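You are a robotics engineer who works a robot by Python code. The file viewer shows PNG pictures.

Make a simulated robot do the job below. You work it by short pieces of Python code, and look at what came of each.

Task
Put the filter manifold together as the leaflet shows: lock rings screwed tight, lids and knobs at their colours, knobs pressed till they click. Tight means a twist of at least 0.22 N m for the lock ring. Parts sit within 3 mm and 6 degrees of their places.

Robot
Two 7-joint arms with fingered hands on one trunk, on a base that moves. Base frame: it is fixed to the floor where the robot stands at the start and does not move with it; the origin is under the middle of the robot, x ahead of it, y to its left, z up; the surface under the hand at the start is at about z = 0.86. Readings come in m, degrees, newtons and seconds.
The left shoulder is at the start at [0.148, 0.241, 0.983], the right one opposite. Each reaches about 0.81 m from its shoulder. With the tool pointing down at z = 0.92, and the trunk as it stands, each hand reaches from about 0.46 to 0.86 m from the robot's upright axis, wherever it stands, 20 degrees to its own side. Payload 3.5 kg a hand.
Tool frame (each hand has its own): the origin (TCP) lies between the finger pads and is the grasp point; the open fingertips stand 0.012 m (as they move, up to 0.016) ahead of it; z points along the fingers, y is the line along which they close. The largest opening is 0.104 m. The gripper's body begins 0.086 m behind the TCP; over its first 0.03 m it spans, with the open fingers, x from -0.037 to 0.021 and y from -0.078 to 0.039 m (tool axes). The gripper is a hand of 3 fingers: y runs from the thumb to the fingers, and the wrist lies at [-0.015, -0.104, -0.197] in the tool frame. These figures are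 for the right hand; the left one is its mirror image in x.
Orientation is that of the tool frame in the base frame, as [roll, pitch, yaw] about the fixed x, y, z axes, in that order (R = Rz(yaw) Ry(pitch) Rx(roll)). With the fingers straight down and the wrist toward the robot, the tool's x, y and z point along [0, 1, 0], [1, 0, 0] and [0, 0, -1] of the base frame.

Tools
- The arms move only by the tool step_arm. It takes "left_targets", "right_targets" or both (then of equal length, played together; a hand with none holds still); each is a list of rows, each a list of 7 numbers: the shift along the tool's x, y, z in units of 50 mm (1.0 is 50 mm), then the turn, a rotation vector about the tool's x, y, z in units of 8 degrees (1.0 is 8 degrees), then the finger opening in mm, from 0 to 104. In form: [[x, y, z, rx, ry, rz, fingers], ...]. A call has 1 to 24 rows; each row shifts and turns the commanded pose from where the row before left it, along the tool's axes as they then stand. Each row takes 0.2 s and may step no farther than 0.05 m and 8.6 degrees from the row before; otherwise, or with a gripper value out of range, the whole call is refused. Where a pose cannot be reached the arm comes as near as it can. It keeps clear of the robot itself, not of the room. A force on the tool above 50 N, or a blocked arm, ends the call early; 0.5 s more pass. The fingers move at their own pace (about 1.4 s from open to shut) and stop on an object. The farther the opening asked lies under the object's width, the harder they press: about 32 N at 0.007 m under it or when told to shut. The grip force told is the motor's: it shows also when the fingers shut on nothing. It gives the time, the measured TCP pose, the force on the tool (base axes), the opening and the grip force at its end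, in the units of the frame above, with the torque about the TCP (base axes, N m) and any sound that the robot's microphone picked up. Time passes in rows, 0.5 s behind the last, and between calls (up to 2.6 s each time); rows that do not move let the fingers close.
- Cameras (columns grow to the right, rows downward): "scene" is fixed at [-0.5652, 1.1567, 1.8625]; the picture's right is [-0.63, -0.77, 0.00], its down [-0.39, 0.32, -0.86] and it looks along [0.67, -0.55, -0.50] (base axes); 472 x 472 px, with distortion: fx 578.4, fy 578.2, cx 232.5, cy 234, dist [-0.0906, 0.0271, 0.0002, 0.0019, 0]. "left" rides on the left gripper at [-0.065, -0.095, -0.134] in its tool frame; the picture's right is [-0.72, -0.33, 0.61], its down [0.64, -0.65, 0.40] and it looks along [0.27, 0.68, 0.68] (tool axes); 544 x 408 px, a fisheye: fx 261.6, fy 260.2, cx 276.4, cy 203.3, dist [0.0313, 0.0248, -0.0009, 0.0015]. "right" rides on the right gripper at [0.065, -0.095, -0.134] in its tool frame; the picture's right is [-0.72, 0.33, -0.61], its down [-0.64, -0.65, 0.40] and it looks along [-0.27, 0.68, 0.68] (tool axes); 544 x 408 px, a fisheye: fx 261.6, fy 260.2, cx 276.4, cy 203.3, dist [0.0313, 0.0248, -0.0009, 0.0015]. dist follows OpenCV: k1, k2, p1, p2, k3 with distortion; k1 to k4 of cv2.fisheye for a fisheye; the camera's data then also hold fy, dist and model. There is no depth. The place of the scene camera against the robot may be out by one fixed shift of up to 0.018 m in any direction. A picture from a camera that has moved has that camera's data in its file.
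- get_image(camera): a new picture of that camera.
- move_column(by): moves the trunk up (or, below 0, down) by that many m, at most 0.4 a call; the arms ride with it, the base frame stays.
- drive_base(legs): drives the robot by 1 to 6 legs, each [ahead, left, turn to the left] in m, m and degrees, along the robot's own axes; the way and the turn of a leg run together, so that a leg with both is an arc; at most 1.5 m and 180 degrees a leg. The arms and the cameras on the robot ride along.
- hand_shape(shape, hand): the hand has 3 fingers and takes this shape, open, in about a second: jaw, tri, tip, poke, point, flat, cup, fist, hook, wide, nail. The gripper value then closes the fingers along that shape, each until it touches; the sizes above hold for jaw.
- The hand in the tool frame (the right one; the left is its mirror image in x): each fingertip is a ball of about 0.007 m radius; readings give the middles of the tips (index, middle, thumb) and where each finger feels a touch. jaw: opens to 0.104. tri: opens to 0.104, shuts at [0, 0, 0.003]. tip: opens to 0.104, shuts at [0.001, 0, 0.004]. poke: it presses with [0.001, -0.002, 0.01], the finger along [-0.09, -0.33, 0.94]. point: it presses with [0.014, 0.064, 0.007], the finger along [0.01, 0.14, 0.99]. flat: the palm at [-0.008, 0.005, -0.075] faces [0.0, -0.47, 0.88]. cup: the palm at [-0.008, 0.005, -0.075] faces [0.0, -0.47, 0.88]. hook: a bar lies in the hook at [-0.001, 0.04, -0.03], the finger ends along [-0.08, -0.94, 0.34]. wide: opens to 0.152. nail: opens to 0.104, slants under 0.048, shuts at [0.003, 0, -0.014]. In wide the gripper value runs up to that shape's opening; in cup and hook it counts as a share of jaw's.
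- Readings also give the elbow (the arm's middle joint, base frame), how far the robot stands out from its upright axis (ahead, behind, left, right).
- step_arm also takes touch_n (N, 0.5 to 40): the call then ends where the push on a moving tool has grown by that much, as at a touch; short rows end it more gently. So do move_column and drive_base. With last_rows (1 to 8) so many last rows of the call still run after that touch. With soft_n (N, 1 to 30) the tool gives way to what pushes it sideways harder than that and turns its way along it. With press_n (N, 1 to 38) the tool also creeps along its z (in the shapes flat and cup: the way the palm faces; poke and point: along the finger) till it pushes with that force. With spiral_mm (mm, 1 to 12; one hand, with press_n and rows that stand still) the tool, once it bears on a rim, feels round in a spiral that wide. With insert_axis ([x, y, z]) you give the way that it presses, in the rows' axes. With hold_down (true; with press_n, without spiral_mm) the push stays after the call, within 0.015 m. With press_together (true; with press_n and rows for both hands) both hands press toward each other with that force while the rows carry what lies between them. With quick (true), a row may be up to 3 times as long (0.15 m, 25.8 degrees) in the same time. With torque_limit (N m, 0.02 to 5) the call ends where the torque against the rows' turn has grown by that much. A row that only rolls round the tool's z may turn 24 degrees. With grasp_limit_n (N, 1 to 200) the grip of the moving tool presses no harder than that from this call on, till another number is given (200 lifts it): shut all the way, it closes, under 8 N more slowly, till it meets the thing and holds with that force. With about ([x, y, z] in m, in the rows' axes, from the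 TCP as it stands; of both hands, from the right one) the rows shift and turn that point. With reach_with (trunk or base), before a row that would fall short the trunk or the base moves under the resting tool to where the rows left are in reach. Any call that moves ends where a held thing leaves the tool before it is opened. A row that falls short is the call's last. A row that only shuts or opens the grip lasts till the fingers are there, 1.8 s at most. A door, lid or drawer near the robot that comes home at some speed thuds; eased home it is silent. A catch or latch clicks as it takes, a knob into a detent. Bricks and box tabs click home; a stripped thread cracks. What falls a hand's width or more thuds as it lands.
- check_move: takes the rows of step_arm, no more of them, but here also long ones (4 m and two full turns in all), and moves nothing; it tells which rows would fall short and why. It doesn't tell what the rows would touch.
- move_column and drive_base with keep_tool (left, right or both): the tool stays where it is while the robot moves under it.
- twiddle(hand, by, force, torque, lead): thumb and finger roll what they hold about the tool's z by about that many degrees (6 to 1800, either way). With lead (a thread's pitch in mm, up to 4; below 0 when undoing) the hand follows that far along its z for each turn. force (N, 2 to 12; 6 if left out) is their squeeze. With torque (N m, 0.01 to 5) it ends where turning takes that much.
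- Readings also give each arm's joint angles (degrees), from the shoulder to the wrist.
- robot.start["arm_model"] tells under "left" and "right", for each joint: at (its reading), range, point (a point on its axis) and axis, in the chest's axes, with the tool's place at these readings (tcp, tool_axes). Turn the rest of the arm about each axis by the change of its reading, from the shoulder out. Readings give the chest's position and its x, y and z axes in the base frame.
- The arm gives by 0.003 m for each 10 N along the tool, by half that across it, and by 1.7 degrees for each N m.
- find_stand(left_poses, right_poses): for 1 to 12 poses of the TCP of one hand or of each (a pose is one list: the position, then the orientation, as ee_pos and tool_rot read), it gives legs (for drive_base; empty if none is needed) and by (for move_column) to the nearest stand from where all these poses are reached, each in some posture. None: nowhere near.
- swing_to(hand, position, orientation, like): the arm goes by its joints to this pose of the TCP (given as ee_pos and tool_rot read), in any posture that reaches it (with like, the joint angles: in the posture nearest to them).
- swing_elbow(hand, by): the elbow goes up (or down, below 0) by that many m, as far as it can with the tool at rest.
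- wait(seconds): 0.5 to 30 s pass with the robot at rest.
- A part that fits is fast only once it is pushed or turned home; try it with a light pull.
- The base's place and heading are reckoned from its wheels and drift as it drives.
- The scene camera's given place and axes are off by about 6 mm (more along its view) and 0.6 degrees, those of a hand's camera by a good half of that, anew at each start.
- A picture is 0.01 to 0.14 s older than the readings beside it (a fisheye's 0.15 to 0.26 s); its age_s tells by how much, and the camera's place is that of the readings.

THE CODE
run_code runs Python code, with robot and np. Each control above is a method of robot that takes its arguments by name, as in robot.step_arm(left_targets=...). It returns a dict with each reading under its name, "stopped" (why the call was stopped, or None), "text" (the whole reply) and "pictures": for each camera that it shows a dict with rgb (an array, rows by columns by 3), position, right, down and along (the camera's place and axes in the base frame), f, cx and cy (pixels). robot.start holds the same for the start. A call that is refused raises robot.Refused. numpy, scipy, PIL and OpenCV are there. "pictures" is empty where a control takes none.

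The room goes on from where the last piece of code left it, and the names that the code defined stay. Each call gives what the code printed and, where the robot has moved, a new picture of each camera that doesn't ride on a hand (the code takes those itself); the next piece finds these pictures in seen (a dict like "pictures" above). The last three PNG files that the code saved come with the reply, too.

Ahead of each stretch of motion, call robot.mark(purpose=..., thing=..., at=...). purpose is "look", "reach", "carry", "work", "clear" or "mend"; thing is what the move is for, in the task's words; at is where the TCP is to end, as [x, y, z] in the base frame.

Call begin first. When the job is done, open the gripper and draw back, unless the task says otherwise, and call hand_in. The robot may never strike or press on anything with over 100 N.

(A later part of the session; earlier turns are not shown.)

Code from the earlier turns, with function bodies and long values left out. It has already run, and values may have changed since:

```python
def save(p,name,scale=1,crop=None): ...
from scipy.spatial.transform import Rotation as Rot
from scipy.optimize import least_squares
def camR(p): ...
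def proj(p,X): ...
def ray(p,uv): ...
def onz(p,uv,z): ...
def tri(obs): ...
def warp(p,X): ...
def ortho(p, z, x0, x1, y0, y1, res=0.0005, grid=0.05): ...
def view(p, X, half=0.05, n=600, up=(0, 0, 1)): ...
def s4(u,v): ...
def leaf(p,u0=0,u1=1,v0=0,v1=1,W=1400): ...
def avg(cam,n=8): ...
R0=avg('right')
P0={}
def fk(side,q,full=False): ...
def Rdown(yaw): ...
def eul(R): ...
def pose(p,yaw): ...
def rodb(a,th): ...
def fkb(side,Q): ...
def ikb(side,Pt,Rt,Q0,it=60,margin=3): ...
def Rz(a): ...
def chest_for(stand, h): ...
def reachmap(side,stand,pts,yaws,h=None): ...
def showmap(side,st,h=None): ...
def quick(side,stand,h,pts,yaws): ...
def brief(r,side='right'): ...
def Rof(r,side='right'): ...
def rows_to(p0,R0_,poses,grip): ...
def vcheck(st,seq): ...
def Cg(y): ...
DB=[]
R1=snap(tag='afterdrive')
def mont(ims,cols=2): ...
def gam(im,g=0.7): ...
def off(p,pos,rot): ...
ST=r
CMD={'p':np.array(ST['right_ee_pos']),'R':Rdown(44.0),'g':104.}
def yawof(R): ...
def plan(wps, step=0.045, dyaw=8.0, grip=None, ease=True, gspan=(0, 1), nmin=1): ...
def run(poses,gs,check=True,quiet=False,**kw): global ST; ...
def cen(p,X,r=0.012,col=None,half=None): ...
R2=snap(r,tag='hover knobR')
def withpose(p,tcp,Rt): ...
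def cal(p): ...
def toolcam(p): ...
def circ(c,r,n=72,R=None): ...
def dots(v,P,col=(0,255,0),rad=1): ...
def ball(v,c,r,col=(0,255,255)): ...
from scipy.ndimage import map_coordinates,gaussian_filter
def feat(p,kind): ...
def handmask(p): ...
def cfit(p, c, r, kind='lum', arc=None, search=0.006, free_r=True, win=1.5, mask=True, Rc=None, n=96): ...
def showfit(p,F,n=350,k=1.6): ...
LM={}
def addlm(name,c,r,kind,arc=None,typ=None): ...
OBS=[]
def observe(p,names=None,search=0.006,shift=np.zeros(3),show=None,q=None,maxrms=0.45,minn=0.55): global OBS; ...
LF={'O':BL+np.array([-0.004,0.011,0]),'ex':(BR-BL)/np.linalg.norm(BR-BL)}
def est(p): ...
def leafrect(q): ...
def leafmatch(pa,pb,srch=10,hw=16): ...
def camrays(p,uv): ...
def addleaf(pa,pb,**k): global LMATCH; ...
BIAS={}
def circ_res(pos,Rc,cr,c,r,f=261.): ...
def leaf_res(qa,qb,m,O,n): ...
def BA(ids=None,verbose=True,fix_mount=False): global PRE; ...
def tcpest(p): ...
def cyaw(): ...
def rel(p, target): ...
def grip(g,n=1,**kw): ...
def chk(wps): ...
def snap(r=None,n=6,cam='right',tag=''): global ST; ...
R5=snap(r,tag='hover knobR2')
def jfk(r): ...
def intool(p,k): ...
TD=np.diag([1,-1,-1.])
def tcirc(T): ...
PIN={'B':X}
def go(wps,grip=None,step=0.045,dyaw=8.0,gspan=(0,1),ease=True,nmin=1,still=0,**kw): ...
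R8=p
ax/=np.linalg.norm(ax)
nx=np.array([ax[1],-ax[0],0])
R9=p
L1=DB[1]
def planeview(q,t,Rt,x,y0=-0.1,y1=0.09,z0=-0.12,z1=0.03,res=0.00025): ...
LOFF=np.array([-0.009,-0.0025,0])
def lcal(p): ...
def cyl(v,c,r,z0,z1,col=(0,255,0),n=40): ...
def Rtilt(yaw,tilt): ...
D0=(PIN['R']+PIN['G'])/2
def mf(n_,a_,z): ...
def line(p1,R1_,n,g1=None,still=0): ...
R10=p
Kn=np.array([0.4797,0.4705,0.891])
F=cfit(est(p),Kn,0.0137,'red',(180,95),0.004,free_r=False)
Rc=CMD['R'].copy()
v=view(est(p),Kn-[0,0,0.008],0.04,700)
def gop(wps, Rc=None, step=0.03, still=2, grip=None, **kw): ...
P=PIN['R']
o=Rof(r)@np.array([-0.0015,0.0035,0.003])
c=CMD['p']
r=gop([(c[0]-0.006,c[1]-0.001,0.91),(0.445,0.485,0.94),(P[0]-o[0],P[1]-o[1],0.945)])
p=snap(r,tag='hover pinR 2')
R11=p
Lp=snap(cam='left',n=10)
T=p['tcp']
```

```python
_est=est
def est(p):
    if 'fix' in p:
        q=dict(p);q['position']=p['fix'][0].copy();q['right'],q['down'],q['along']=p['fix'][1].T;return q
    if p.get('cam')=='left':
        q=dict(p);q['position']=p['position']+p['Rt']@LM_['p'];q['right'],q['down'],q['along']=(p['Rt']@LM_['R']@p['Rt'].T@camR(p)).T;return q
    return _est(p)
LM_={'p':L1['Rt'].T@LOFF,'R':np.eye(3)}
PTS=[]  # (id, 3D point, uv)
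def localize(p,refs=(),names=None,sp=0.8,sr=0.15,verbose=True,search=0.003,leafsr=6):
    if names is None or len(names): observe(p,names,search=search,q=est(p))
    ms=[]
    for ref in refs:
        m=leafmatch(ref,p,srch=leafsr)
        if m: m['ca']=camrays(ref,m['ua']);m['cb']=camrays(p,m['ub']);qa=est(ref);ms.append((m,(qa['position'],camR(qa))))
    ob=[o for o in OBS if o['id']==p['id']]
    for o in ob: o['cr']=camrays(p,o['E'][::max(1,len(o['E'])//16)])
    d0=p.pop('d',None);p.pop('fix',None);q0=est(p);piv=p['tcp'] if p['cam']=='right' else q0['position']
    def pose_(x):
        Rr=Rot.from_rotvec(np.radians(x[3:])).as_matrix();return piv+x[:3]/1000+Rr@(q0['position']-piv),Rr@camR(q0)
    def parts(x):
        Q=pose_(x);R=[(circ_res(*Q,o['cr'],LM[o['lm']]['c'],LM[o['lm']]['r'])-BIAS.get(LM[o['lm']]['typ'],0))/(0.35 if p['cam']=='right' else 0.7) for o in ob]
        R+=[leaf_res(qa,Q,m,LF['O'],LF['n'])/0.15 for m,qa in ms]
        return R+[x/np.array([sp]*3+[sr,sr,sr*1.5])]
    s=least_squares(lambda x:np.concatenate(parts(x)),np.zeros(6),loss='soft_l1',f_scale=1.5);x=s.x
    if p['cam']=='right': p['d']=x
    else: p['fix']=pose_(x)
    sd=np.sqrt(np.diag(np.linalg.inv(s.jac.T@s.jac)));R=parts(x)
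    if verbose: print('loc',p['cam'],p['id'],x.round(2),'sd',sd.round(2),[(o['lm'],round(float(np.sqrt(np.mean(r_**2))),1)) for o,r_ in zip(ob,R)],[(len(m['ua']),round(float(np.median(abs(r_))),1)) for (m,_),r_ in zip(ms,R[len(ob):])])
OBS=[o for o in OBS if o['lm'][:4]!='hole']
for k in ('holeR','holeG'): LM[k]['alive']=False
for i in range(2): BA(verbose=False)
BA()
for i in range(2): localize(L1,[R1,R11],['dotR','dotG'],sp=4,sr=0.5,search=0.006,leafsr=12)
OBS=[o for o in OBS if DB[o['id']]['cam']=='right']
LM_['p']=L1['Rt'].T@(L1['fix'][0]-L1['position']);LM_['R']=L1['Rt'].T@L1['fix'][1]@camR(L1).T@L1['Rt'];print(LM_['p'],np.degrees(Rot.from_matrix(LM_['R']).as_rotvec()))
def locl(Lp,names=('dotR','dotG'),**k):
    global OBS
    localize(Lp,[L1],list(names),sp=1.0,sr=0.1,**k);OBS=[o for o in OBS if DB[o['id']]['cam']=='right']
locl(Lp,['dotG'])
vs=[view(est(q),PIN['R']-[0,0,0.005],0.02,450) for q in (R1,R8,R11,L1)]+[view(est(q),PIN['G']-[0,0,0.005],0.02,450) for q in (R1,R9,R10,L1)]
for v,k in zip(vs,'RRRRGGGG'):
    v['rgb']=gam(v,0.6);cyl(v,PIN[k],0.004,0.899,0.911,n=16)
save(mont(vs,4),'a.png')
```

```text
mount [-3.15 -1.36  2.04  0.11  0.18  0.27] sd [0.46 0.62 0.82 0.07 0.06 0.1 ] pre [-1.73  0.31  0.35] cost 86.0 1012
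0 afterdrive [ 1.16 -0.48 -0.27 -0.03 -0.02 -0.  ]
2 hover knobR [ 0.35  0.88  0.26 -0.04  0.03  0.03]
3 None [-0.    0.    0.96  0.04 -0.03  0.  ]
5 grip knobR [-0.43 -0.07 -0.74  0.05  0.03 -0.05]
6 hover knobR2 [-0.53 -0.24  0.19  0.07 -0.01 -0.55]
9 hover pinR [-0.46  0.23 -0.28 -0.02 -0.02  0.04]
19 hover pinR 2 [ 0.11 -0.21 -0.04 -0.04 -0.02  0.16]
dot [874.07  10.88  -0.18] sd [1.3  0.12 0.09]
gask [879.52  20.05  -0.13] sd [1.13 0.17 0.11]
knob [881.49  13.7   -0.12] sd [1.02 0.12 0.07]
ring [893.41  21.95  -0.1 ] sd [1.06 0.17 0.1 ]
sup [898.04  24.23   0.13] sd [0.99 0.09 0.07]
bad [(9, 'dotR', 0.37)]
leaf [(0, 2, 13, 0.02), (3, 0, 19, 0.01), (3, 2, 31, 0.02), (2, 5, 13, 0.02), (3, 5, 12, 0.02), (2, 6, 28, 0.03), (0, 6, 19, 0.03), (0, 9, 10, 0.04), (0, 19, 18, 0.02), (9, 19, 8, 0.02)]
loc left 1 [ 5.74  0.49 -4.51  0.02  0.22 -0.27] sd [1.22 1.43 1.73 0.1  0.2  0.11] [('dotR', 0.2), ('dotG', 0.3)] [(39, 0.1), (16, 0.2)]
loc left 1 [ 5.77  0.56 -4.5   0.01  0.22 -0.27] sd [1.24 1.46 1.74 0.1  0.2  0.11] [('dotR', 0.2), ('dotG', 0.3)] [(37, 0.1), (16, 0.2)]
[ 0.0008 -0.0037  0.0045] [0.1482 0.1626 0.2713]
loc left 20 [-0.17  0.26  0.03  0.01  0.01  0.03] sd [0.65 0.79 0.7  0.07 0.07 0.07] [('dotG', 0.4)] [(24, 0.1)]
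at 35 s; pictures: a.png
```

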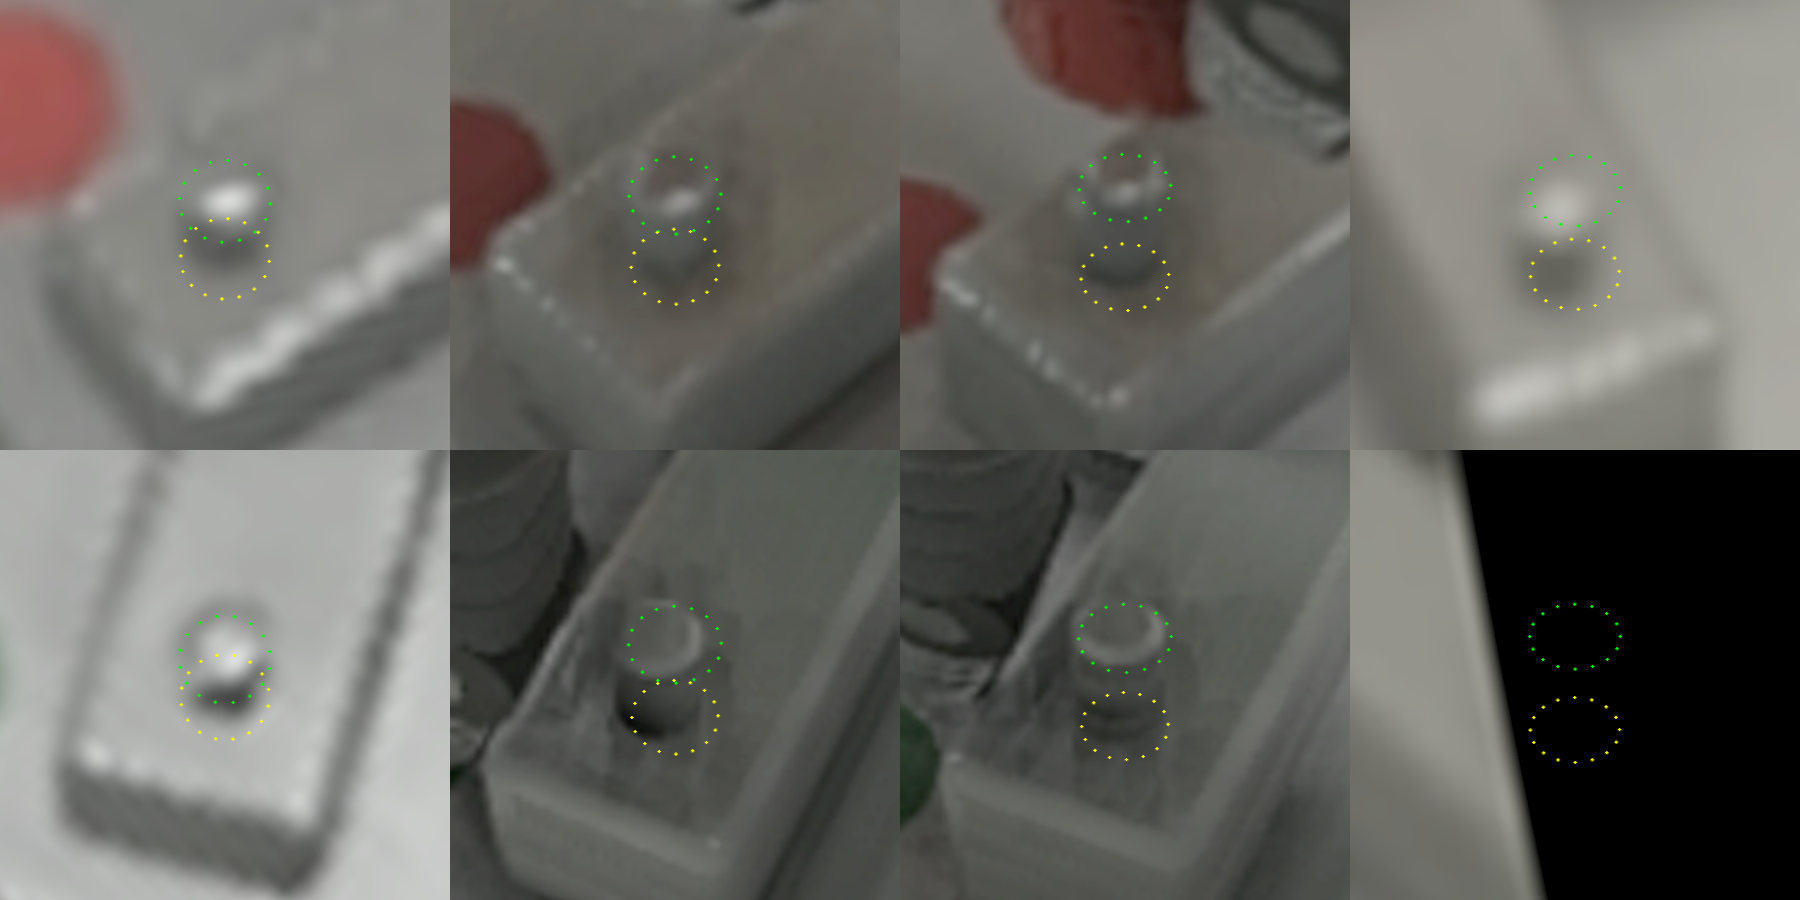

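```python
for k in 'RGB': PIN[k]=PIN[k]+[0.0003,0.0009,0.0003]
def axR(a):
    a=np.array(a,float);a/=np.linalg.norm(a);w=np.cross([0,0,1],a);s=np.linalg.norm(w)
    return np.eye(3) if s<1e-9 else Rot.from_rotvec(w/s*np.arctan2(s,a[2])).as_matrix()
def edge_pts(q,c,Rm,e,a0):
    # e: ('c',r,h,mid,half,kind[,sign]) circle arc ; ('s',r,h0,h1,side,kind[,sign]) side line
    if e[0]=='c':
        n=max(6,int(e[4]/3));a=a0+np.radians(np.linspace(e[3]-e[4],e[3]+e[4],n))
        U=np.c_[np.cos(a),np.sin(a),0*a]@Rm.T;T=np.c_[-np.sin(a),np.cos(a),0*a]@Rm.T
        return c+e[2]*Rm[:,2]+e[1]*U,T,U
    d=(q['position']-c)@Rm;aa=np.arctan2(d[1],d[0])+e[4]*np.arccos(min(1,e[1]/np.hypot(d[0],d[1])))
    n=max(5,int(abs(e[3]-e[2])/0.0012));h=np.linspace(e[2],e[3],n);U=np.tile(Rm@[np.cos(aa),np.sin(aa),0],(n,1))
    return c+h[:,None]*Rm[:,2]+e[1]*U,np.tile(Rm[:,2],(n,1)),U
def fitpose(views,c,axis=(0,0,1),sp=(3,3,2),st=8,wins=(4,2.5,1.5,1.5),usemask=True,verbose=True,rad=False):
    c0=np.array(c,float);R0_=axR(axis);x=np.zeros(6)
    def pose_(x): return c0+x[:3]/1000,Rot.from_rotvec(np.radians([x[3],x[4],0])).as_matrix()@R0_
    def mod(e,x): return (e[0],e[1]+x[5]/1000)+tuple(e[2:])
    cache={}
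    for win in wins:
        c,Rm=pose_(x);M=[]
        for vi,(q,edges,sig) in enumerate(views):
            d=(q['position']-c)@Rm;a0=np.arctan2(d[1],d[0]);hm=handmask(q) if usemask else np.zeros(q['rgb'].shape[:2],np.uint8)
            for e in edges:
                if (vi,e[5]) not in cache: cache[vi,e[5]]=gaussian_filter(feat(q,e[5]),0.5) if e[5]!='any' else np.stack([gaussian_filter(q['rgb'][...,i].astype(float),0.5) for i in range(3)],-1)
                f=cache[vi,e[5]];P,T,U=edge_pts(q,c,Rm,mod(e,x),a0);uv=proj(q,P);t=proj(q,P+1e-4*T)-uv;o=proj(q,P+1e-4*U)-uv
                nn=np.c_[t[:,1],-t[:,0]];nn/=np.linalg.norm(nn,axis=1)[:,None];nn*=np.sign((nn*o).sum(1))[:,None]
                w=win if q['cam']=='right' else max(1.2,win*0.6);ts=np.arange(-w-0.5,w+0.51,0.1);S=uv[:,None]+ts[None,:,None]*nn[:,None]
                if e[5]=='any':
                    pr=np.stack([map_coordinates(f[...,i],[S[...,1],S[...,0]],order=3,mode='nearest') for i in range(3)],-1);gr=np.linalg.norm(pr[:,:-10]-pr[:,10:],axis=-1)
                else:
                    pr=map_coordinates(f,[S[...,1],S[...,0]],order=3,mode='nearest');gr=(pr[:,:-10]-pr[:,10:])*(e[6] if len(e)>6 else 1)
                k=gr.argmax(1);s_=gr.max(1);iu=np.clip(np.round(uv).astype(int),0,[543,407])
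                ok=(k>0)&(k<gr.shape[1]-1)&(hm[iu[:,1],iu[:,0]]==0)&(s_>3)
                if ok.sum()>=3:
                    ok&=s_>0.25*np.percentile(s_[ok],70);M.append((q,e,a0,uv+ts[5:-5][k][:,None]*nn,nn,ok,sig))
        def parts(x):
            c,Rm=pose_(x);return [(((proj(q,edge_pts(q,c,Rm,mod(e,x),a0)[0])-E)*nn).sum(1)/sig)[ok] for q,e,a0,E,nn,ok,sig in M]+[x/np.array(list(sp)+[st,st,1.0 if rad else 0.003])]
        s=least_squares(lambda x:np.concatenate(parts(x)),x,loss='cauchy',f_scale=1.0+0.3*(win-1.5));x=s.x
    c,Rm=pose_(x);sd=np.sqrt(np.diag(np.linalg.inv(s.jac.T@s.jac)))
    if verbose: print('fit c',c,'axis',Rm[:,2],'tilt %.1f'%np.degrees(np.arccos(Rm[2,2])),'dr %.2f'%x[5],'sd',sd[:5].round(2),[(int(m[5].sum()),round(float(np.median(abs(r_))*m[6]),2)) for m,r_ in zip(M,parts(x))])
    return dict(c=c,R=Rm,M=M,dr=x[5]/1000)
def showpose(q,F,prof,half=0.04,n=700,at=None,g=0.6):
    v=view(q,F['c'] if at is None else at,half,n);v['rgb']=gam(v,g)
    for r_,h in prof: dots(v,circ(F['c']+h*F['R'][:,2],r_,36,F['R']))
    for m in F.get('M',[]):
        if m[0]['id']==q['id']: dots(v,q['position']+0.2*ray(q,m[3][m[5]]),(0,128,255))
    return v
KR,KH=0.0135,0.0172
def knob_edges(kind,left=False):
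    if left: return [('c',KR,KH-0.001,180,85,kind),('s',KR,0.002,0.013,1,kind),('c',KR,0,45,40,kind)]
    return [('c',KR,KH-0.001,205,60,kind),('s',KR,0.001,0.015,-1,kind),('c',KR,0,-35,45,kind)]
t,Rt=tcpest(p);cc,rr=tcirc(ST['right_touch']);c0=t+Rt@np.r_[cc,0.002];c0[2]=t[2]-0.0139;print(c0,cc,rr)
qr,ql=est(p),est(Lp)
F=fitpose([(qr,knob_edges('red'),0.4),(ql,knob_edges('red',True),0.6)],c0,sp=(2,2,1.5),usemask=False)
vs=[showpose(q,F,[(KR,0),(KR,KH-0.001)],0.035) for q in (qr,ql)]
for v in vs: cyl(v,PIN['R'],0.004,0.899,0.911,n=16)
save(mont(vs),'a.png');print((F['c']-PIN['R'])*1000)
```

```text
[0.4319 0.5296 0.9299] [-0.0039  0.0025] 0.013224324417920466
fit c [0.4322 0.5319 0.93  ] axis [-0.0743 -0.0866  0.9935] tilt 6.6 dr -0.00 sd [0.2  0.37 0.25 1.72 1.19] [(19, 0.11), (11, 0.18), (14, 0.1), (28, 0.31), (9, 0.23), (13, 0.22)]
[ 4.6599  1.5947 18.6222]
at 35 s; pictures: a.png
```

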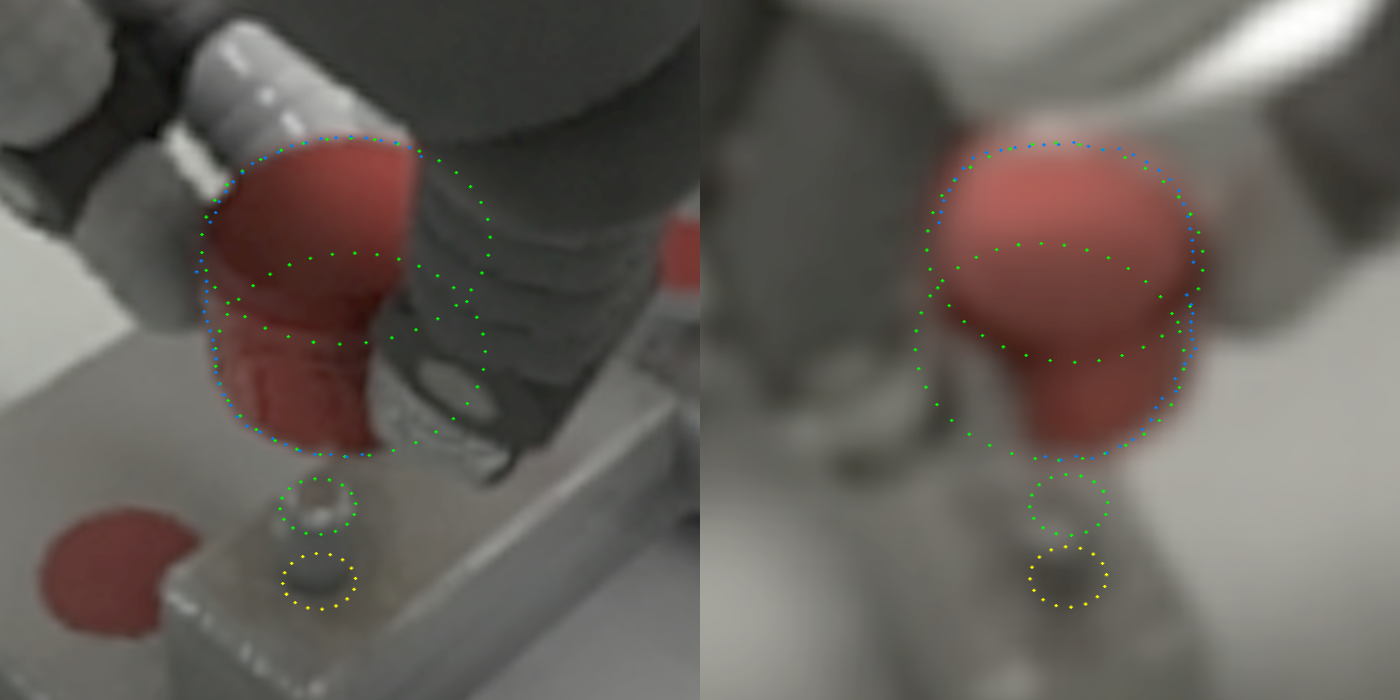

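```python
def place_move(p,c,axis,target,n=3,still=2,**kw):
    # move so that the held point c (axis 'axis') comes to target, upright
    t,Rt=tcpest(p);Rr=axR(axis).T;tn=np.array(target)-Rr@(np.array(c)-t)
    return run(*line(CMD['p']+tn-t,Rr@CMD['R'],n,still=still),**kw)
cK=F['c']+[-0.0003,-0.0008,0];aK=np.array([-0.06,-0.035,1.]);aK/=np.linalg.norm(aK)
t,Rt=tcpest(p);HELD=((cK-t)@Rt,aK@Rt);print(HELD)
r=place_move(p,cK,aK,PIN['R']+[0,0,0.003])
p=snap(r,tag='above pinR');localize(p,[R11,R1],['dotR','dotG']);Lp=snap(cam='left',n=10);locl(Lp,['dotG'])
t,Rt=tcpest(p);c0=t+Rt@HELD[0];print('pred',(c0-PIN['R'])*1000,Rt@HELD[1])
qr,ql=est(p),est(Lp)
F=fitpose([(qr,knob_edges('red'),0.4),(ql,knob_edges('red',True),1.0)],c0,sp=(1,1,0.5),st=3,usemask=False,wins=(2,1.5,1.5))
vs=[showpose(q,F,[(KR,0),(KR,KH-0.001)],0.035) for q in (qr,ql)]
for v in vs: cyl(v,PIN['R'],0.004,0.899,0.911,n=16)
save(mont(vs),'a.png');print((F['c']-PIN['R'])*1000)
```

```text
(array([-0.0013,  0.0039,  0.0145]), array([-0.1693, -0.0142, -0.9855]))
stopped: None | t 36.5 | pos [0.4246, 0.5258, 0.9298] rot [-179.0, 10.0, -163.5] F [0.3, -0.2, 0.2] M [0.03, 0.0, 0.0] w 0.023 gf 13.9
   meas-cmd mm [2.  0.7 0.1] {'right_mean force': [-0.03, 0.01, 0.06], 'right_touch': [[0.0032, 0.014, 0.0022], [-0.0084, 0.0146, 0.0019], [-0.0006, -0.0099, 0.0013]]}
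loc right 21 [ 0.47  1.13  0.01  0.04  0.08 -0.07] sd [0.11 0.14 0.21 0.09 0.06 0.05] [('dotR', 0.8), ('dotG', 0.8)] [(14, 0.2), (11, 0.2)]
loc left 22 [-0.35  0.28  0.12  0.02  0.    0.02] sd [0.66 0.79 0.7  0.07 0.07 0.07] [('dotG', 0.4)] [(24, 0.1)]
pred [0.1339 1.2329 4.3328] [-0.0036  0.001   1.    ]
fit c [0.4286 0.5324 0.9158] axis [-0.0694 -0.0839  0.9941] tilt 6.2 dr -0.00 sd [0.2  0.46 0.31 2.28 1.3 ] [(20, 0.28), (11, 0.3), (14, 0.1), (28, 0.3), (9, 0.1), (13, 0.2)]
[1.0993 2.1251 4.3949]
at 36 s; pictures: scene, a.png
```

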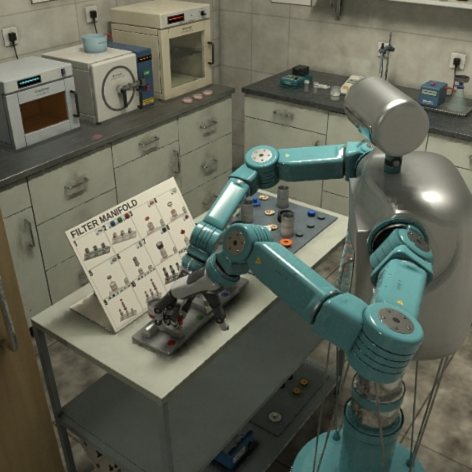

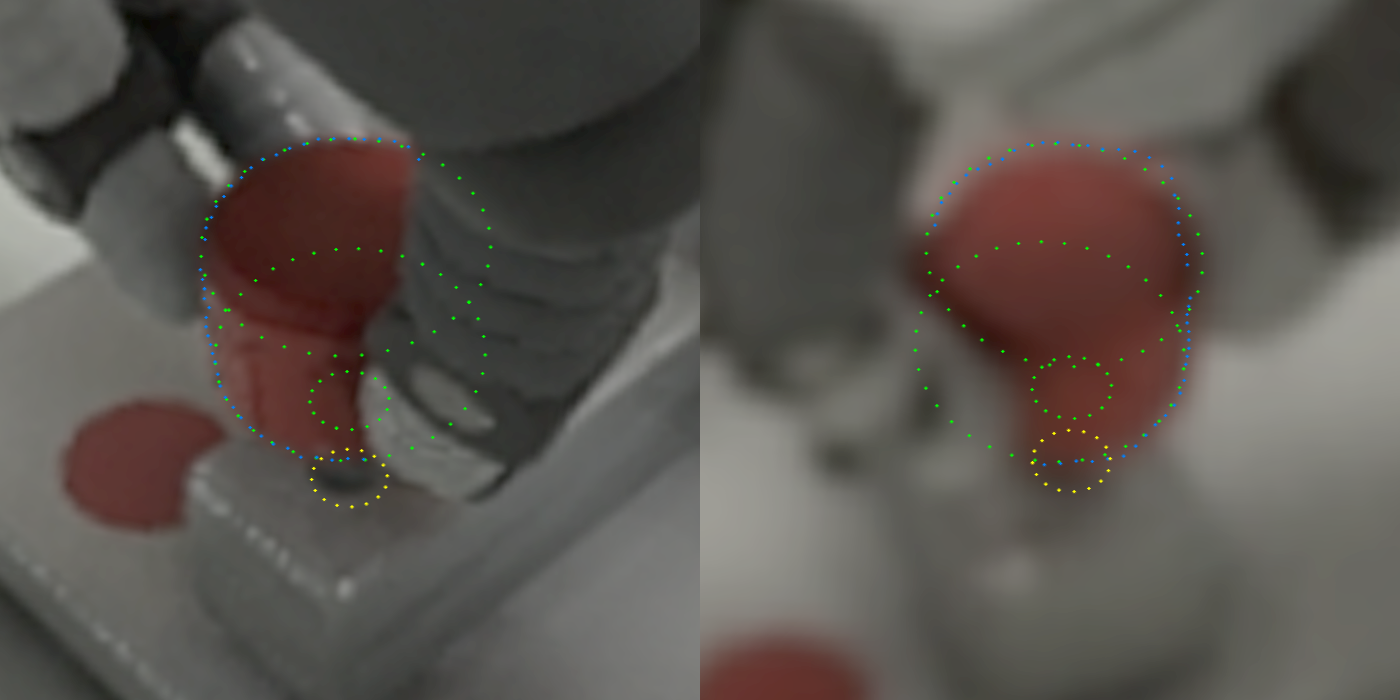

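```python
robot.mark(purpose='work',thing='red knob',at=[0.424,0.525,0.914])
c=CMD['p']+[-0.0005,-0.0013,0];Rc=CMD['R'].copy();z0=tcpest(p)[0][2]
ps=[(c+[0,0,-0.001],Rc)]+[(c+[0,0,-0.001-0.002*i],Rc) for i in range(1,10)]
r=run(ps,[CMD['g']]*len(ps),touch_n=6)
print('sunk',(z0-r['right_ee_pos'][2])*1000,r['right_fingertips'])
p=snap(r,tag='on pinR');Lp=snap(cam='left',n=10)
vs=[view(est(q),PIN['R'],0.035,700) for q in (p,Lp)]
for v in vs: v['rgb']=gam(v,0.6);cyl(v,PIN['R'],KR,0.8995,0.9157,n=30)
save(mont(vs),'a.png')
```

```text
stopped: None | t 39.0 | pos [0.4229, 0.5253, 0.9132] rot [-179.2, 10.2, -163.7] F [1.3, 3.0, 3.9] M [0.06, 0.0, -0.05] w 0.022 gf 13.0
   meas-cmd mm [0.8 1.5 2.5] {'right_touch': [[0.0043, 0.014, 0.0029], [-0.0102, 0.0146, 0.003], [-0.0009, -0.0102, 0.0012]]}
sunk 16.60889390505693 [[0.0055, 0.0188, 0.0025], [-0.012, 0.0187, 0.0041], [-0.0008, -0.0141, 0.0019]]
at 39 s; pictures: scene, a.png
```

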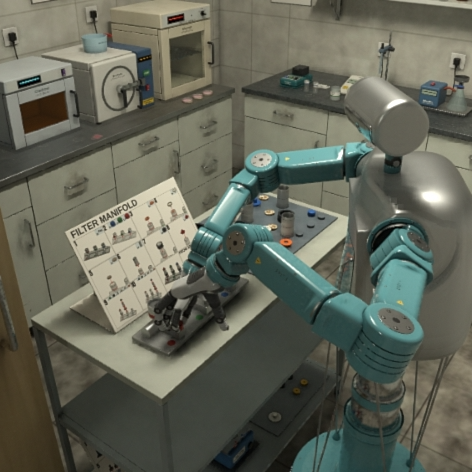

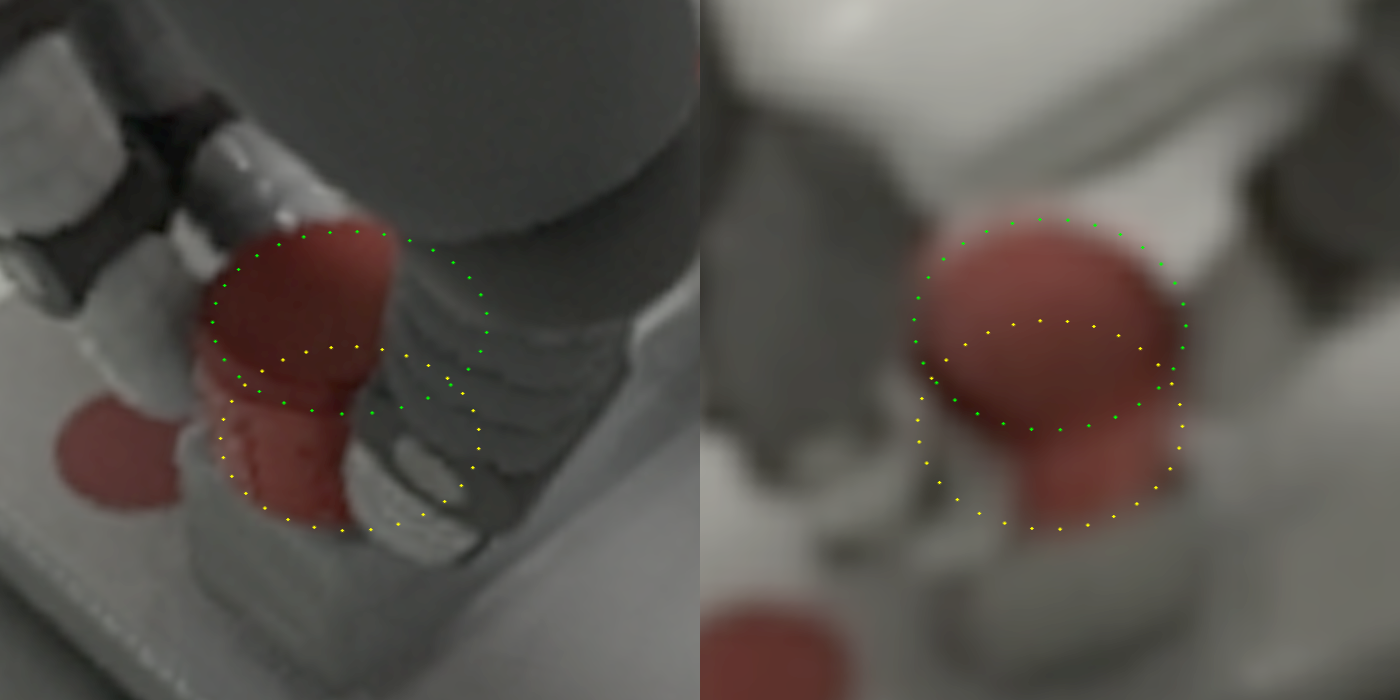

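```python
print([l for l in r['text'].split('\n') if 'sound' in l or 'click' in l])
def hold(n): return [(CMD['p'].copy(),CMD['R'].copy())]*n,[CMD['g']]*n
def downaxis(): return [float(x) for x in np.array([0,0,-1.])@CMD['R']]
r=run(*hold(6),check=False,press_n=16,insert_axis=downaxis());print(r['text'])
```

```text
[]
stopped: None | t 40.3 | pos [0.4232, 0.5267, 0.9099] rot [-179.6, 10.3, -163.7] F [0.7, -0.7, 15.8] M [0.1, 0.03, 0.0] w 0.0217 gf 14.5
   meas-cmd mm [ 1.1  2.9 -0.8] {'right_mean force': [1.59, 1.35, 11.79], 'right_touch': [[0.004, 0.0123, 0.0046], [-0.0104, 0.0141, 0.0029], [-0.0014, -0.0093, 0.002]], 'heard': 'snap'}
clock: 40.3
left_ee_pos: [0.1523, 0.6665, 1.1558]
left_tool_rot: [-179.9, -0.1, 133.9]
left_wrist_force: [-1.2, 0.3, 0.0]
left_mean force: [0.05, 0.07, -0.11]
left_moment: [0.01, -0.01, -0.02]
left_grip_width: 0.1034
left_gripper_force: 0.0
left_shape: jaw
left_fingertips: [[-0.0055, 0.0581, 0.0029], [0.0108, 0.0588, 0.0044], [0.0003, -0.0594, 0.0026]]
left_joint angles: [127.1, 80.3, -105.1, 122.7, 78.2, -73.8, 44.3]
left_elbow: [-0.2031, 0.5729, 1.2909]
right_ee_pos: [0.4232, 0.5267, 0.9099]
right_tool_rot: [-179.6, 10.3, -163.7]
right_wrist_force: [0.7, -0.7, 15.8]
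right_mean force: [1.59, 1.35, 11.79]
right_moment: [0.1, 0.03, 0.0]
right_grip_width: 0.0217
right_gripper_force: 14.5
right_shape: jaw
right_fingertips: [[0.0049, 0.0171, 0.0026], [-0.0114, 0.0192, 0.0031], [0.0005, -0.0149, 0.0026]]
right_touch: [[0.004, 0.0123, 0.0046], [-0.0104, 0.0141, 0.0029], [-0.0014, -0.0093, 0.002]]
right_joint angles: [87.7, 6.2, -109.5, 72.4, 68.1, -34.0, 15.9]
right_elbow: [0.5016, 0.1707, 1.2089]
right joints allow a turn about the tool's z of: [100.0, 0.0]
trunk travel left (down, up): [-0.353, 0.401]
robot x, y, heading: [0.0776, 0.1061, 44.2]
stands out: [0.581, 0.24, 0.6, 0.318]
chest position: [0.1013, 0.1241, 1.2589]
chest axes: [[0.7163, 0.6922, -0.0876], [-0.6949, 0.7191, 0.0002], [0.0631, 0.0608, 0.9962]]
heard: snap
at 40 s; pictures: scene
```

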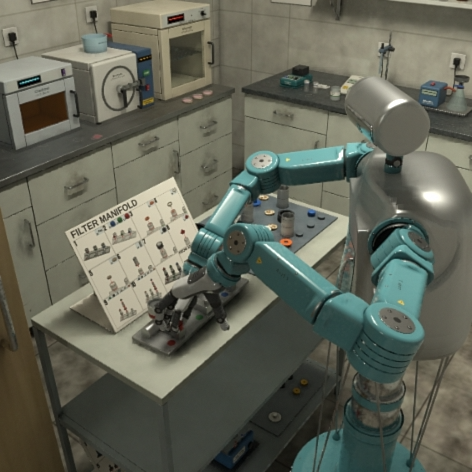

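```python
c=CMD['p'].copy();Rc=CMD['R'].copy()
r=run([(c+[0,0,0.002],Rc),(c+[0,0,0.004],Rc),(c+[0,0,0.004],Rc),(c+[0,0,0.004],Rc)],[CMD['g']]*4,check=False)
```

```text
stopped: None | t 41.2 | pos [0.4235, 0.5262, 0.9107] rot [-179.5, 10.3, -163.6] F [0.4, 3.6, 7.1] M [0.08, -0.02, -0.01] w 0.0221 gf 13.5
   meas-cmd mm [ 0.3 -0.5 -3.2] {'right_mean force': [0.68, 4.05, 7.51], 'right_touch': [[0.0035, 0.0147, 0.0042], [-0.0096, 0.0157, 0.003], [-0.001, -0.0096, 0.0025]]}
at 41 s; pictures: scene
```

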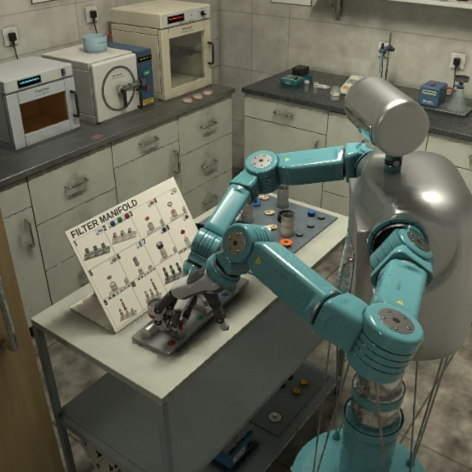

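```python
c=CMD['p'].copy()
r=run([(c+[0,0.0005,0.003],Rc),(c+[0,0.001,0.0055],Rc),(c+[0,0.001,0.0055],Rc),(c+[0,0.001,0.0055],Rc)],[CMD['g']]*4,check=False)
```

```text
stopped: None | t 42.5 | pos [0.4238, 0.5271, 0.9113] rot [-179.3, 10.1, -163.6] F [0.6, 4.2, 0.8] M [0.02, 0.04, 0.03] w 0.0216 gf 10.6
   meas-cmd mm [ 0.6 -0.6 -8.1] {'right_mean force': [0.56, 3.68, 0.37], 'right_touch': [[0.0043, 0.0134, 0.0043], [-0.0097, 0.0149, 0.0031], [-0.0009, -0.0088, 0.0006]]}
at 42 s; pictures: scene
```

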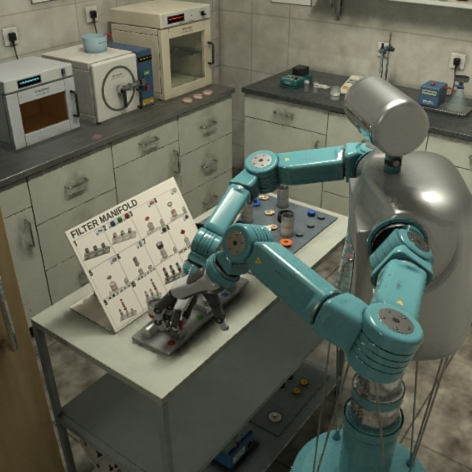

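```python
c=CMD['p'].copy()
r=run([(c+[0,0.0005,0.003],Rc)]*3,[CMD['g']]*3,check=False)
print(LM['knobG']['c'])
```

```text
stopped: None | t 43.2 | pos [0.4239, 0.5268, 0.9118] rot [-178.9, 10.0, -163.6] F [1.9, 4.7, -4.9] M [0.04, 0.03, 0.01] w 0.0215 gf 13.0
   meas-cmd mm [  0.7  -1.4 -10.6] {'right_mean force': [1.33, 3.9, -4.98], 'right_touch': [[0.004, 0.014, 0.0035], [-0.0096, 0.0158, 0.003], [-0.0011, -0.0094, 0.0017]]}
[0.7386 0.1511 0.8815]
at 43 s; pictures: scene
```

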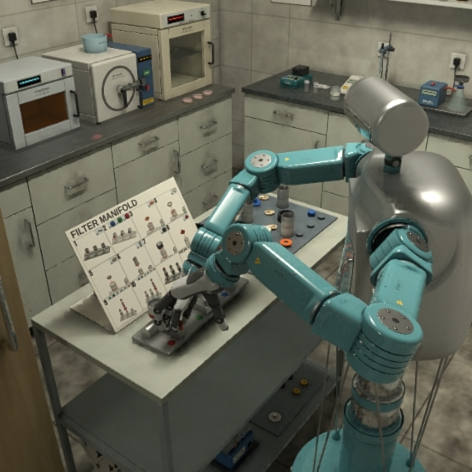

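```python
def hand_spheres(g):
    g=g/1000.;S=[]
    for x in (0.006,-0.011):
        S+=[(x,g/2+0.0075,0.004,0.007),(x,0.024+0.37*g,-0.009,0.009),(x,0.042+0.15*g,-0.029,0.01),(x,0.038+0.07*g,-0.048,0.011),(x,0.028,-0.068,0.013)]
    S+=[(0,-g/2-0.0075,0.003,0.008),(0,-0.027-0.3*g,-0.017,0.011),(0,-0.036-0.15*g,-0.045,0.013),(0,-0.03,-0.075,0.022),(-0.008,0.01,-0.097,0.022),(-0.008,-0.03,-0.118,0.032),(-0.01,-0.065,-0.15,0.04),(-0.015,-0.104,-0.197,0.05),(0.065,-0.095,-0.134,0.022),(0.035,-0.095,-0.16,0.018)]
    return np.array(S)
MAT=0.8645
CUP={k:PIN[k]*[1,1,0]+0.0655*nx+[0,0,0.953] for k in 'RGB'};print(CUP)
OB={}
for k in 'RGB': OB['cup'+k]=[*CUP[k][:2],0.026,0.915,0.954];OB['pin'+k]=[*PIN[k][:2],0.015,0.87,0.917]
for k in LM:
    if LM[k]['alive'] and k[:3] not in('dot','hol'):
        OB[k]=[*LM[k]['c'][:2],{'ring':0.030}.get(LM[k]['typ'],LM[k]['r']),0.86,LM[k]['c'][2]]
OB['ring1'][:2]=[0.829,0.168]
for k in ['fun1','fun2','fun3','lidR','lidG','lidB','brass1','brass2','brass3','st1','st3']:
    # from the first right-hand picture, with the calibrated camera
    z={'fun':0.9405,'lid':0.895,'bra':0.870,'st1':0.874,'st3':0.874}[k[:3]]
    X=onz(est(R0),proj(R0,P0[k]),z);OB[k]=[X[0],X[1],{'fun':0.023,'lid':0.022,'bra':0.018}.get(k[:3],0.012),0.86,z]
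print({k:np.round(v,3) for k,v in OB.items()})
def clear(poses,gs,skip=(),held=None,n=3):
    out={};prev=(CMD['p'],CMD['R'],CMD['g'])
    for i,((p_,R_),g) in enumerate(zip(poses,gs)):
        for u in np.arange(1,n+1)/n:
            S=hand_spheres(prev[2]+(g-prev[2])*u)
            if held is not None: S=np.vstack([S,held])
            C=(1-u)*(prev[0]+S[:,:3]@prev[1].T)+u*(p_+S[:,:3]@R_.T);rr=S[:,3]
            d={}
            for k,(x,y,r_,z0,z1) in OB.items():
                if k in skip: continue
                a=np.hypot(C[:,0]-x,C[:,1]-y)-r_;b=np.maximum(C[:,2]-z1,z0-C[:,2])
                d[k]=np.hypot(np.maximum(a,0),np.maximum(b,0))+np.minimum(np.maximum(a,b),0)-rr
            E=C-LF['O'];u_=E@LF['ex'];v_=E@LF['ey'];w_=E@LF['n']
            d['leaflet']=np.sqrt(np.maximum(0,np.maximum(-u_-0.005,u_-0.428))**2+np.maximum(0,np.maximum(-v_,v_-0.305))**2+w_**2)-rr
            for k in d:
                j=d[k].argmin()
                if d[k][j]<out.get(k,(0.02,))[0]: out[k]=(d[k][j],i,int(j))
        prev=(p_,R_,g)
    return {k:(round(float(v[0])*1000,1),v[1],v[2]) for k,v in out.items()}
def blendR(ps,n0=3):
    # start from the present (maybe leaning) orientation and level it over the first rows
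    off=Rot.from_matrix(Rdown(cyaw()).T@CMD['R']).as_rotvec()
    return [(p_,R_@Rot.from_rotvec(off*max(0,1-(i+1)/n0)).as_matrix()) for i,(p_,R_) in enumerate(ps)]
def go(wps,grip=None,step=0.045,dyaw=8.0,gspan=(0,1),ease=True,nmin=1,still=0,skip=(),held=None,minclear=3,n0=3,dry=False,pre=None,**kw):
    ps,gs=plan(wps,step,dyaw,grip,ease,gspan,nmin);ps=blendR(ps,min(n0,len(ps)))
    cl=clear(ps,gs,skip,held);print('rows',len(ps),'clearance',cl)
    if dry:
        print(robot.check_move(right_targets=rows_to(CMD['p'],CMD['R'],ps[:24],gs[:24])).get('right hand would fall short'));return
    if cl and min(v[0] for v in cl.values())<minclear: raise Exception('too close')
    ps+= [ps[-1]]*still;gs+=[gs[-1]]*still
    if pre: ps=[(CMD['p'].copy(),CMD['R'].copy())]*len(pre)+ps;gs=[float(x) for x in pre]+gs
    return run(ps,gs,**kw)
def sync(r=None):
    r=r or ST;CMD['p']=np.array(r['right_ee_pos']);CMD['R']=Rof(r)
CMD['p']=np.array(r['right_ee_pos'])+[-0.0006,-0.002,0.0025]
robot.mark(purpose='clear',thing='red knob',at=[0.424,0.525,0.95])
c=CMD['p'].copy();Rc=CMD['R'].copy()
r=run([(c,Rc),(c,Rc),(c+[0,0,0.006],Rc),(c+[0,0,0.025],Rc)],[30.,38.,40.,40.],check=False)
k=LM['knobG']['c']
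robot.mark(purpose='reach',thing='green knob',at=[k[0],k[1],0.879])
r=go([(0.435,0.50,0.985,103),(0.49,0.35,0.995,95),(0.6,0.19,0.985,85),(0.715,0.148,0.945,80),(k[0],k[1],0.922,80)],grip=46,dyaw=6,n0=5,still=2)
p=snap(r,tag='hover knobG');localize(p,[R5,R2]);save(p,'r.png',2);print(intool(p,'knobG'))
```

```text
{'R': array([0.4899, 0.5502, 0.953 ]), 'G': array([0.5271, 0.4319, 0.953 ]), 'B': array([0.5657, 0.3132, 0.953 ])}
{'cupR': array([0.49 , 0.55 , 0.026, 0.915, 0.954]), 'pinR': array([0.428, 0.53 , 0.015, 0.87 , 0.917]), 'cupG': array([0.527, 0.432, 0.026, 0.915, 0.954]), 'pinG': array([0.465, 0.412, 0.015, 0.87 , 0.917]), 'cupB': array([0.566, 0.313, 0.026, 0.915, 0.954]), 'pinB': array([0.503, 0.293, 0.015, 0.87 , 0.917]), 'gask1': array([0.55 , 0.137, 0.02 , 0.86 , 0.88 ]), 'gask2': array([0.563, 0.065, 0.02 , 0.86 , 0.88 ]), 'gask3': array([ 0.583, -0.011,  0.02 ,  0.86 ,  0.88 ]), 'sup1': array([0.635, 0.157, 0.024, 0.86 , 0.898]), 'sup2': array([0.652, 0.084, 0.024, 0.86 , 0.898]), 'sup3': array([0.67 , 0.011, 0.024, 0.86 , 0.898]), 'ring1': array([0.829, 0.168, 0.03 , 0.86 , 0.893]), 'ring2': array([0.754, 0.048, 0.03 , 0.86 , 0.893]), 'ring3': array([ 0.708, -0.131,  0.03 ,  0.86 ,  0.893]), 'knobG': array([0.739, 0.151, 0.014, 0.86 , 0.881]), 'knobB': array([ 0.675, -0.227,  0.014,  0.86 ,  0.881]), 'fun1': array([ 0.634, -0.065,  0.023,  0.86 ,  0.94 ]), 'fun2': array([ 0.797, -0.023,  0.023,  0.86 ,  0.94 ]), 'fun3': array([ 0.804, -0.207,  0.023,  0.86 ,  0.94 ]), 'lidR': array([0.861, 0.054, 0.022, 0.86 , 0.895]), 'lidG': array([ 0.867, -0.015,  0.022,  0.86 ,  0.895]), 'lidB': array([ 0.869, -0.124,  0.022,  0.86 ,  0.895]), 'brass1': array([ 0.702, -0.053,  0.018,  0.86 ,  0.87 ]), 'brass2': array([ 0.787, -0.121,  0.018,  0.86 ,  0.87 ]), 'brass3':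 array([ 0.891, -0.187,  0.018,  0.86 ,  0.87 ]), 'st1': array([ 0.603, -0.093,  0.012,  0.86 ,  0.874]), 'st3': array([ 0.638, -0.238,  0.012,  0.86 ,  0.874])}
stopped: None | t 46.2 | pos [0.4236, 0.5269, 0.9396] rot [-178.9, 10.0, -163.7] F [-0.1, -0.5, -0.5] M [0.01, 0.0, 0.01] w 0.0395 gf 0.1
   meas-cmd mm [0.3 2.1 0.3] {}
rows 14 clearance {'pinR': (18.9, 0, 0)}
stopped: None | t 49.7 | pos [0.7382, 0.1517, 0.9235] rot [-179.4, -0.4, 170.0] F [-0.1, 0.8, 0.6] M [0.0, -0.03, 0.01] w 0.0457 gf 0.1
   meas-cmd mm [-0.4  0.6  1.5] {'right_mean force': [0.47, 0.15, -0.14]}
loc right 25 [-0.68 -1.21  0.34  0.17  0.03  0.01] sd [0.05 0.07 0.13 0.04 0.02 0.02] [('sup1', 0.5), ('sup2', 0.4), ('knobG', 1.5)] [(33, 0.3), (17, 0.3)]
[-0.0013  0.0011  0.0423]
at 50 s; pictures: scene, r.png
```

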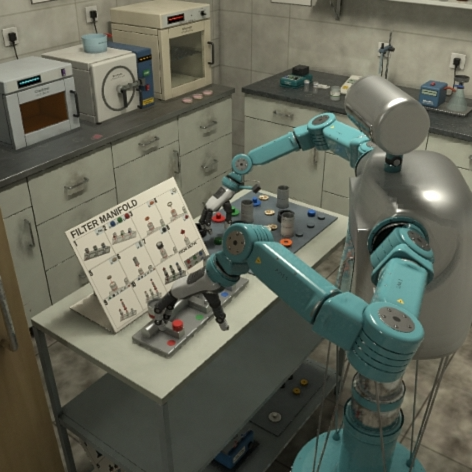

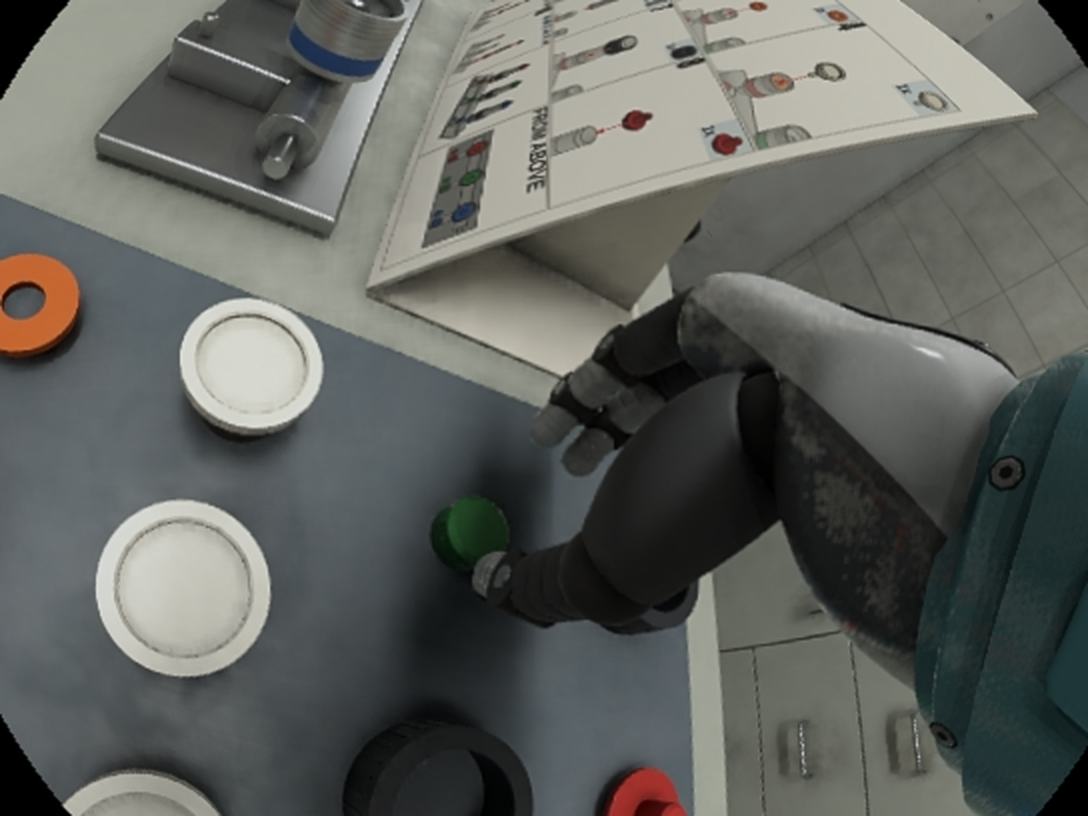

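```python
def syncp(p):
    t,Rt=tcpest(p);CMD['p']=t.copy();CMD['R']=Rt.copy()
def remeasure(p,k,search=0.004,free_r=False):
    L=LM[k];F=cfit(est(p),L['c'],L['r']+BIAS.get(L['typ'],0)*0.0007,L['kind'],L['arc'],search,free_r=free_r)
    if F is None: print('not seen',k);return None
    print(k,'shift mm',((F['c']-L['c'])*1000).round(1),'rms %.2f n %.2f r %.2f'%(F['rms'],F['n'],F['r']*1000));return F
def pick_knob(p,k,kind,yaw):
    F=remeasure(p,k);assert F and F['rms']<0.4
    syncp(p);tg=np.r_[F['c'][:2],MAT+0.0143]-Rdown(yaw)@[-0.002,0,0]
    r=go([(tg[0],tg[1],tg[2]+0.02,yaw),(*tg,yaw)],step=0.02,skip=[k],still=1,n0=2)
    p=snap(r,tag='at '+k)
    F=cfit(toolcam(p),[-0.002,0,-0.003],0.0136,kind,(180,95),0.006,Rc=TD,free_r=False);print(F and (F['c'],F['rms'],F['n']))
    ims=[gam(view(toolcam(p),[0,0,0],0.05,700,up=(0,0,-1)))]
    if F and np.abs(F['c'][:2]-[-0.002,0]).max()<0.003 and F['rms']<0.4:
        r=run(hold(4)[0],[32.,19.,19.,19.],check=False);print(r['right_fingertips'],tcirc(r['right_touch']))
        p=snap(r,tag='grip '+k);ims.append(gam(view(toolcam(p),[0,0,0],0.05,700,up=(0,0,-1))))
        LM[k]['alive']=False;OB.pop(k)
    save(mont(ims),'a.png');return p
p=pick_knob(p,'knobG','green',80)
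```

```text
knobG shift mm [ 0.3 -0.6  0. ] rms 0.23 n 0.68 r 13.62
rows 4 clearance {}
stopped: None | t 50.8 | pos [0.7401, 0.1529, 0.8777] rot [-179.7, 0.5, 170.1] F [0.5, -0.6, 0.4] M [0.01, -0.01, 0.02] w 0.0455 gf 0.0
   meas-cmd mm [ 3.1  2.1 -1.1] {}
(array([ 0.0013, -0.0029, -0.003 ]), 0.2843906187844873, np.float64(0.78))
at 51 s; pictures: scene, a.png
```

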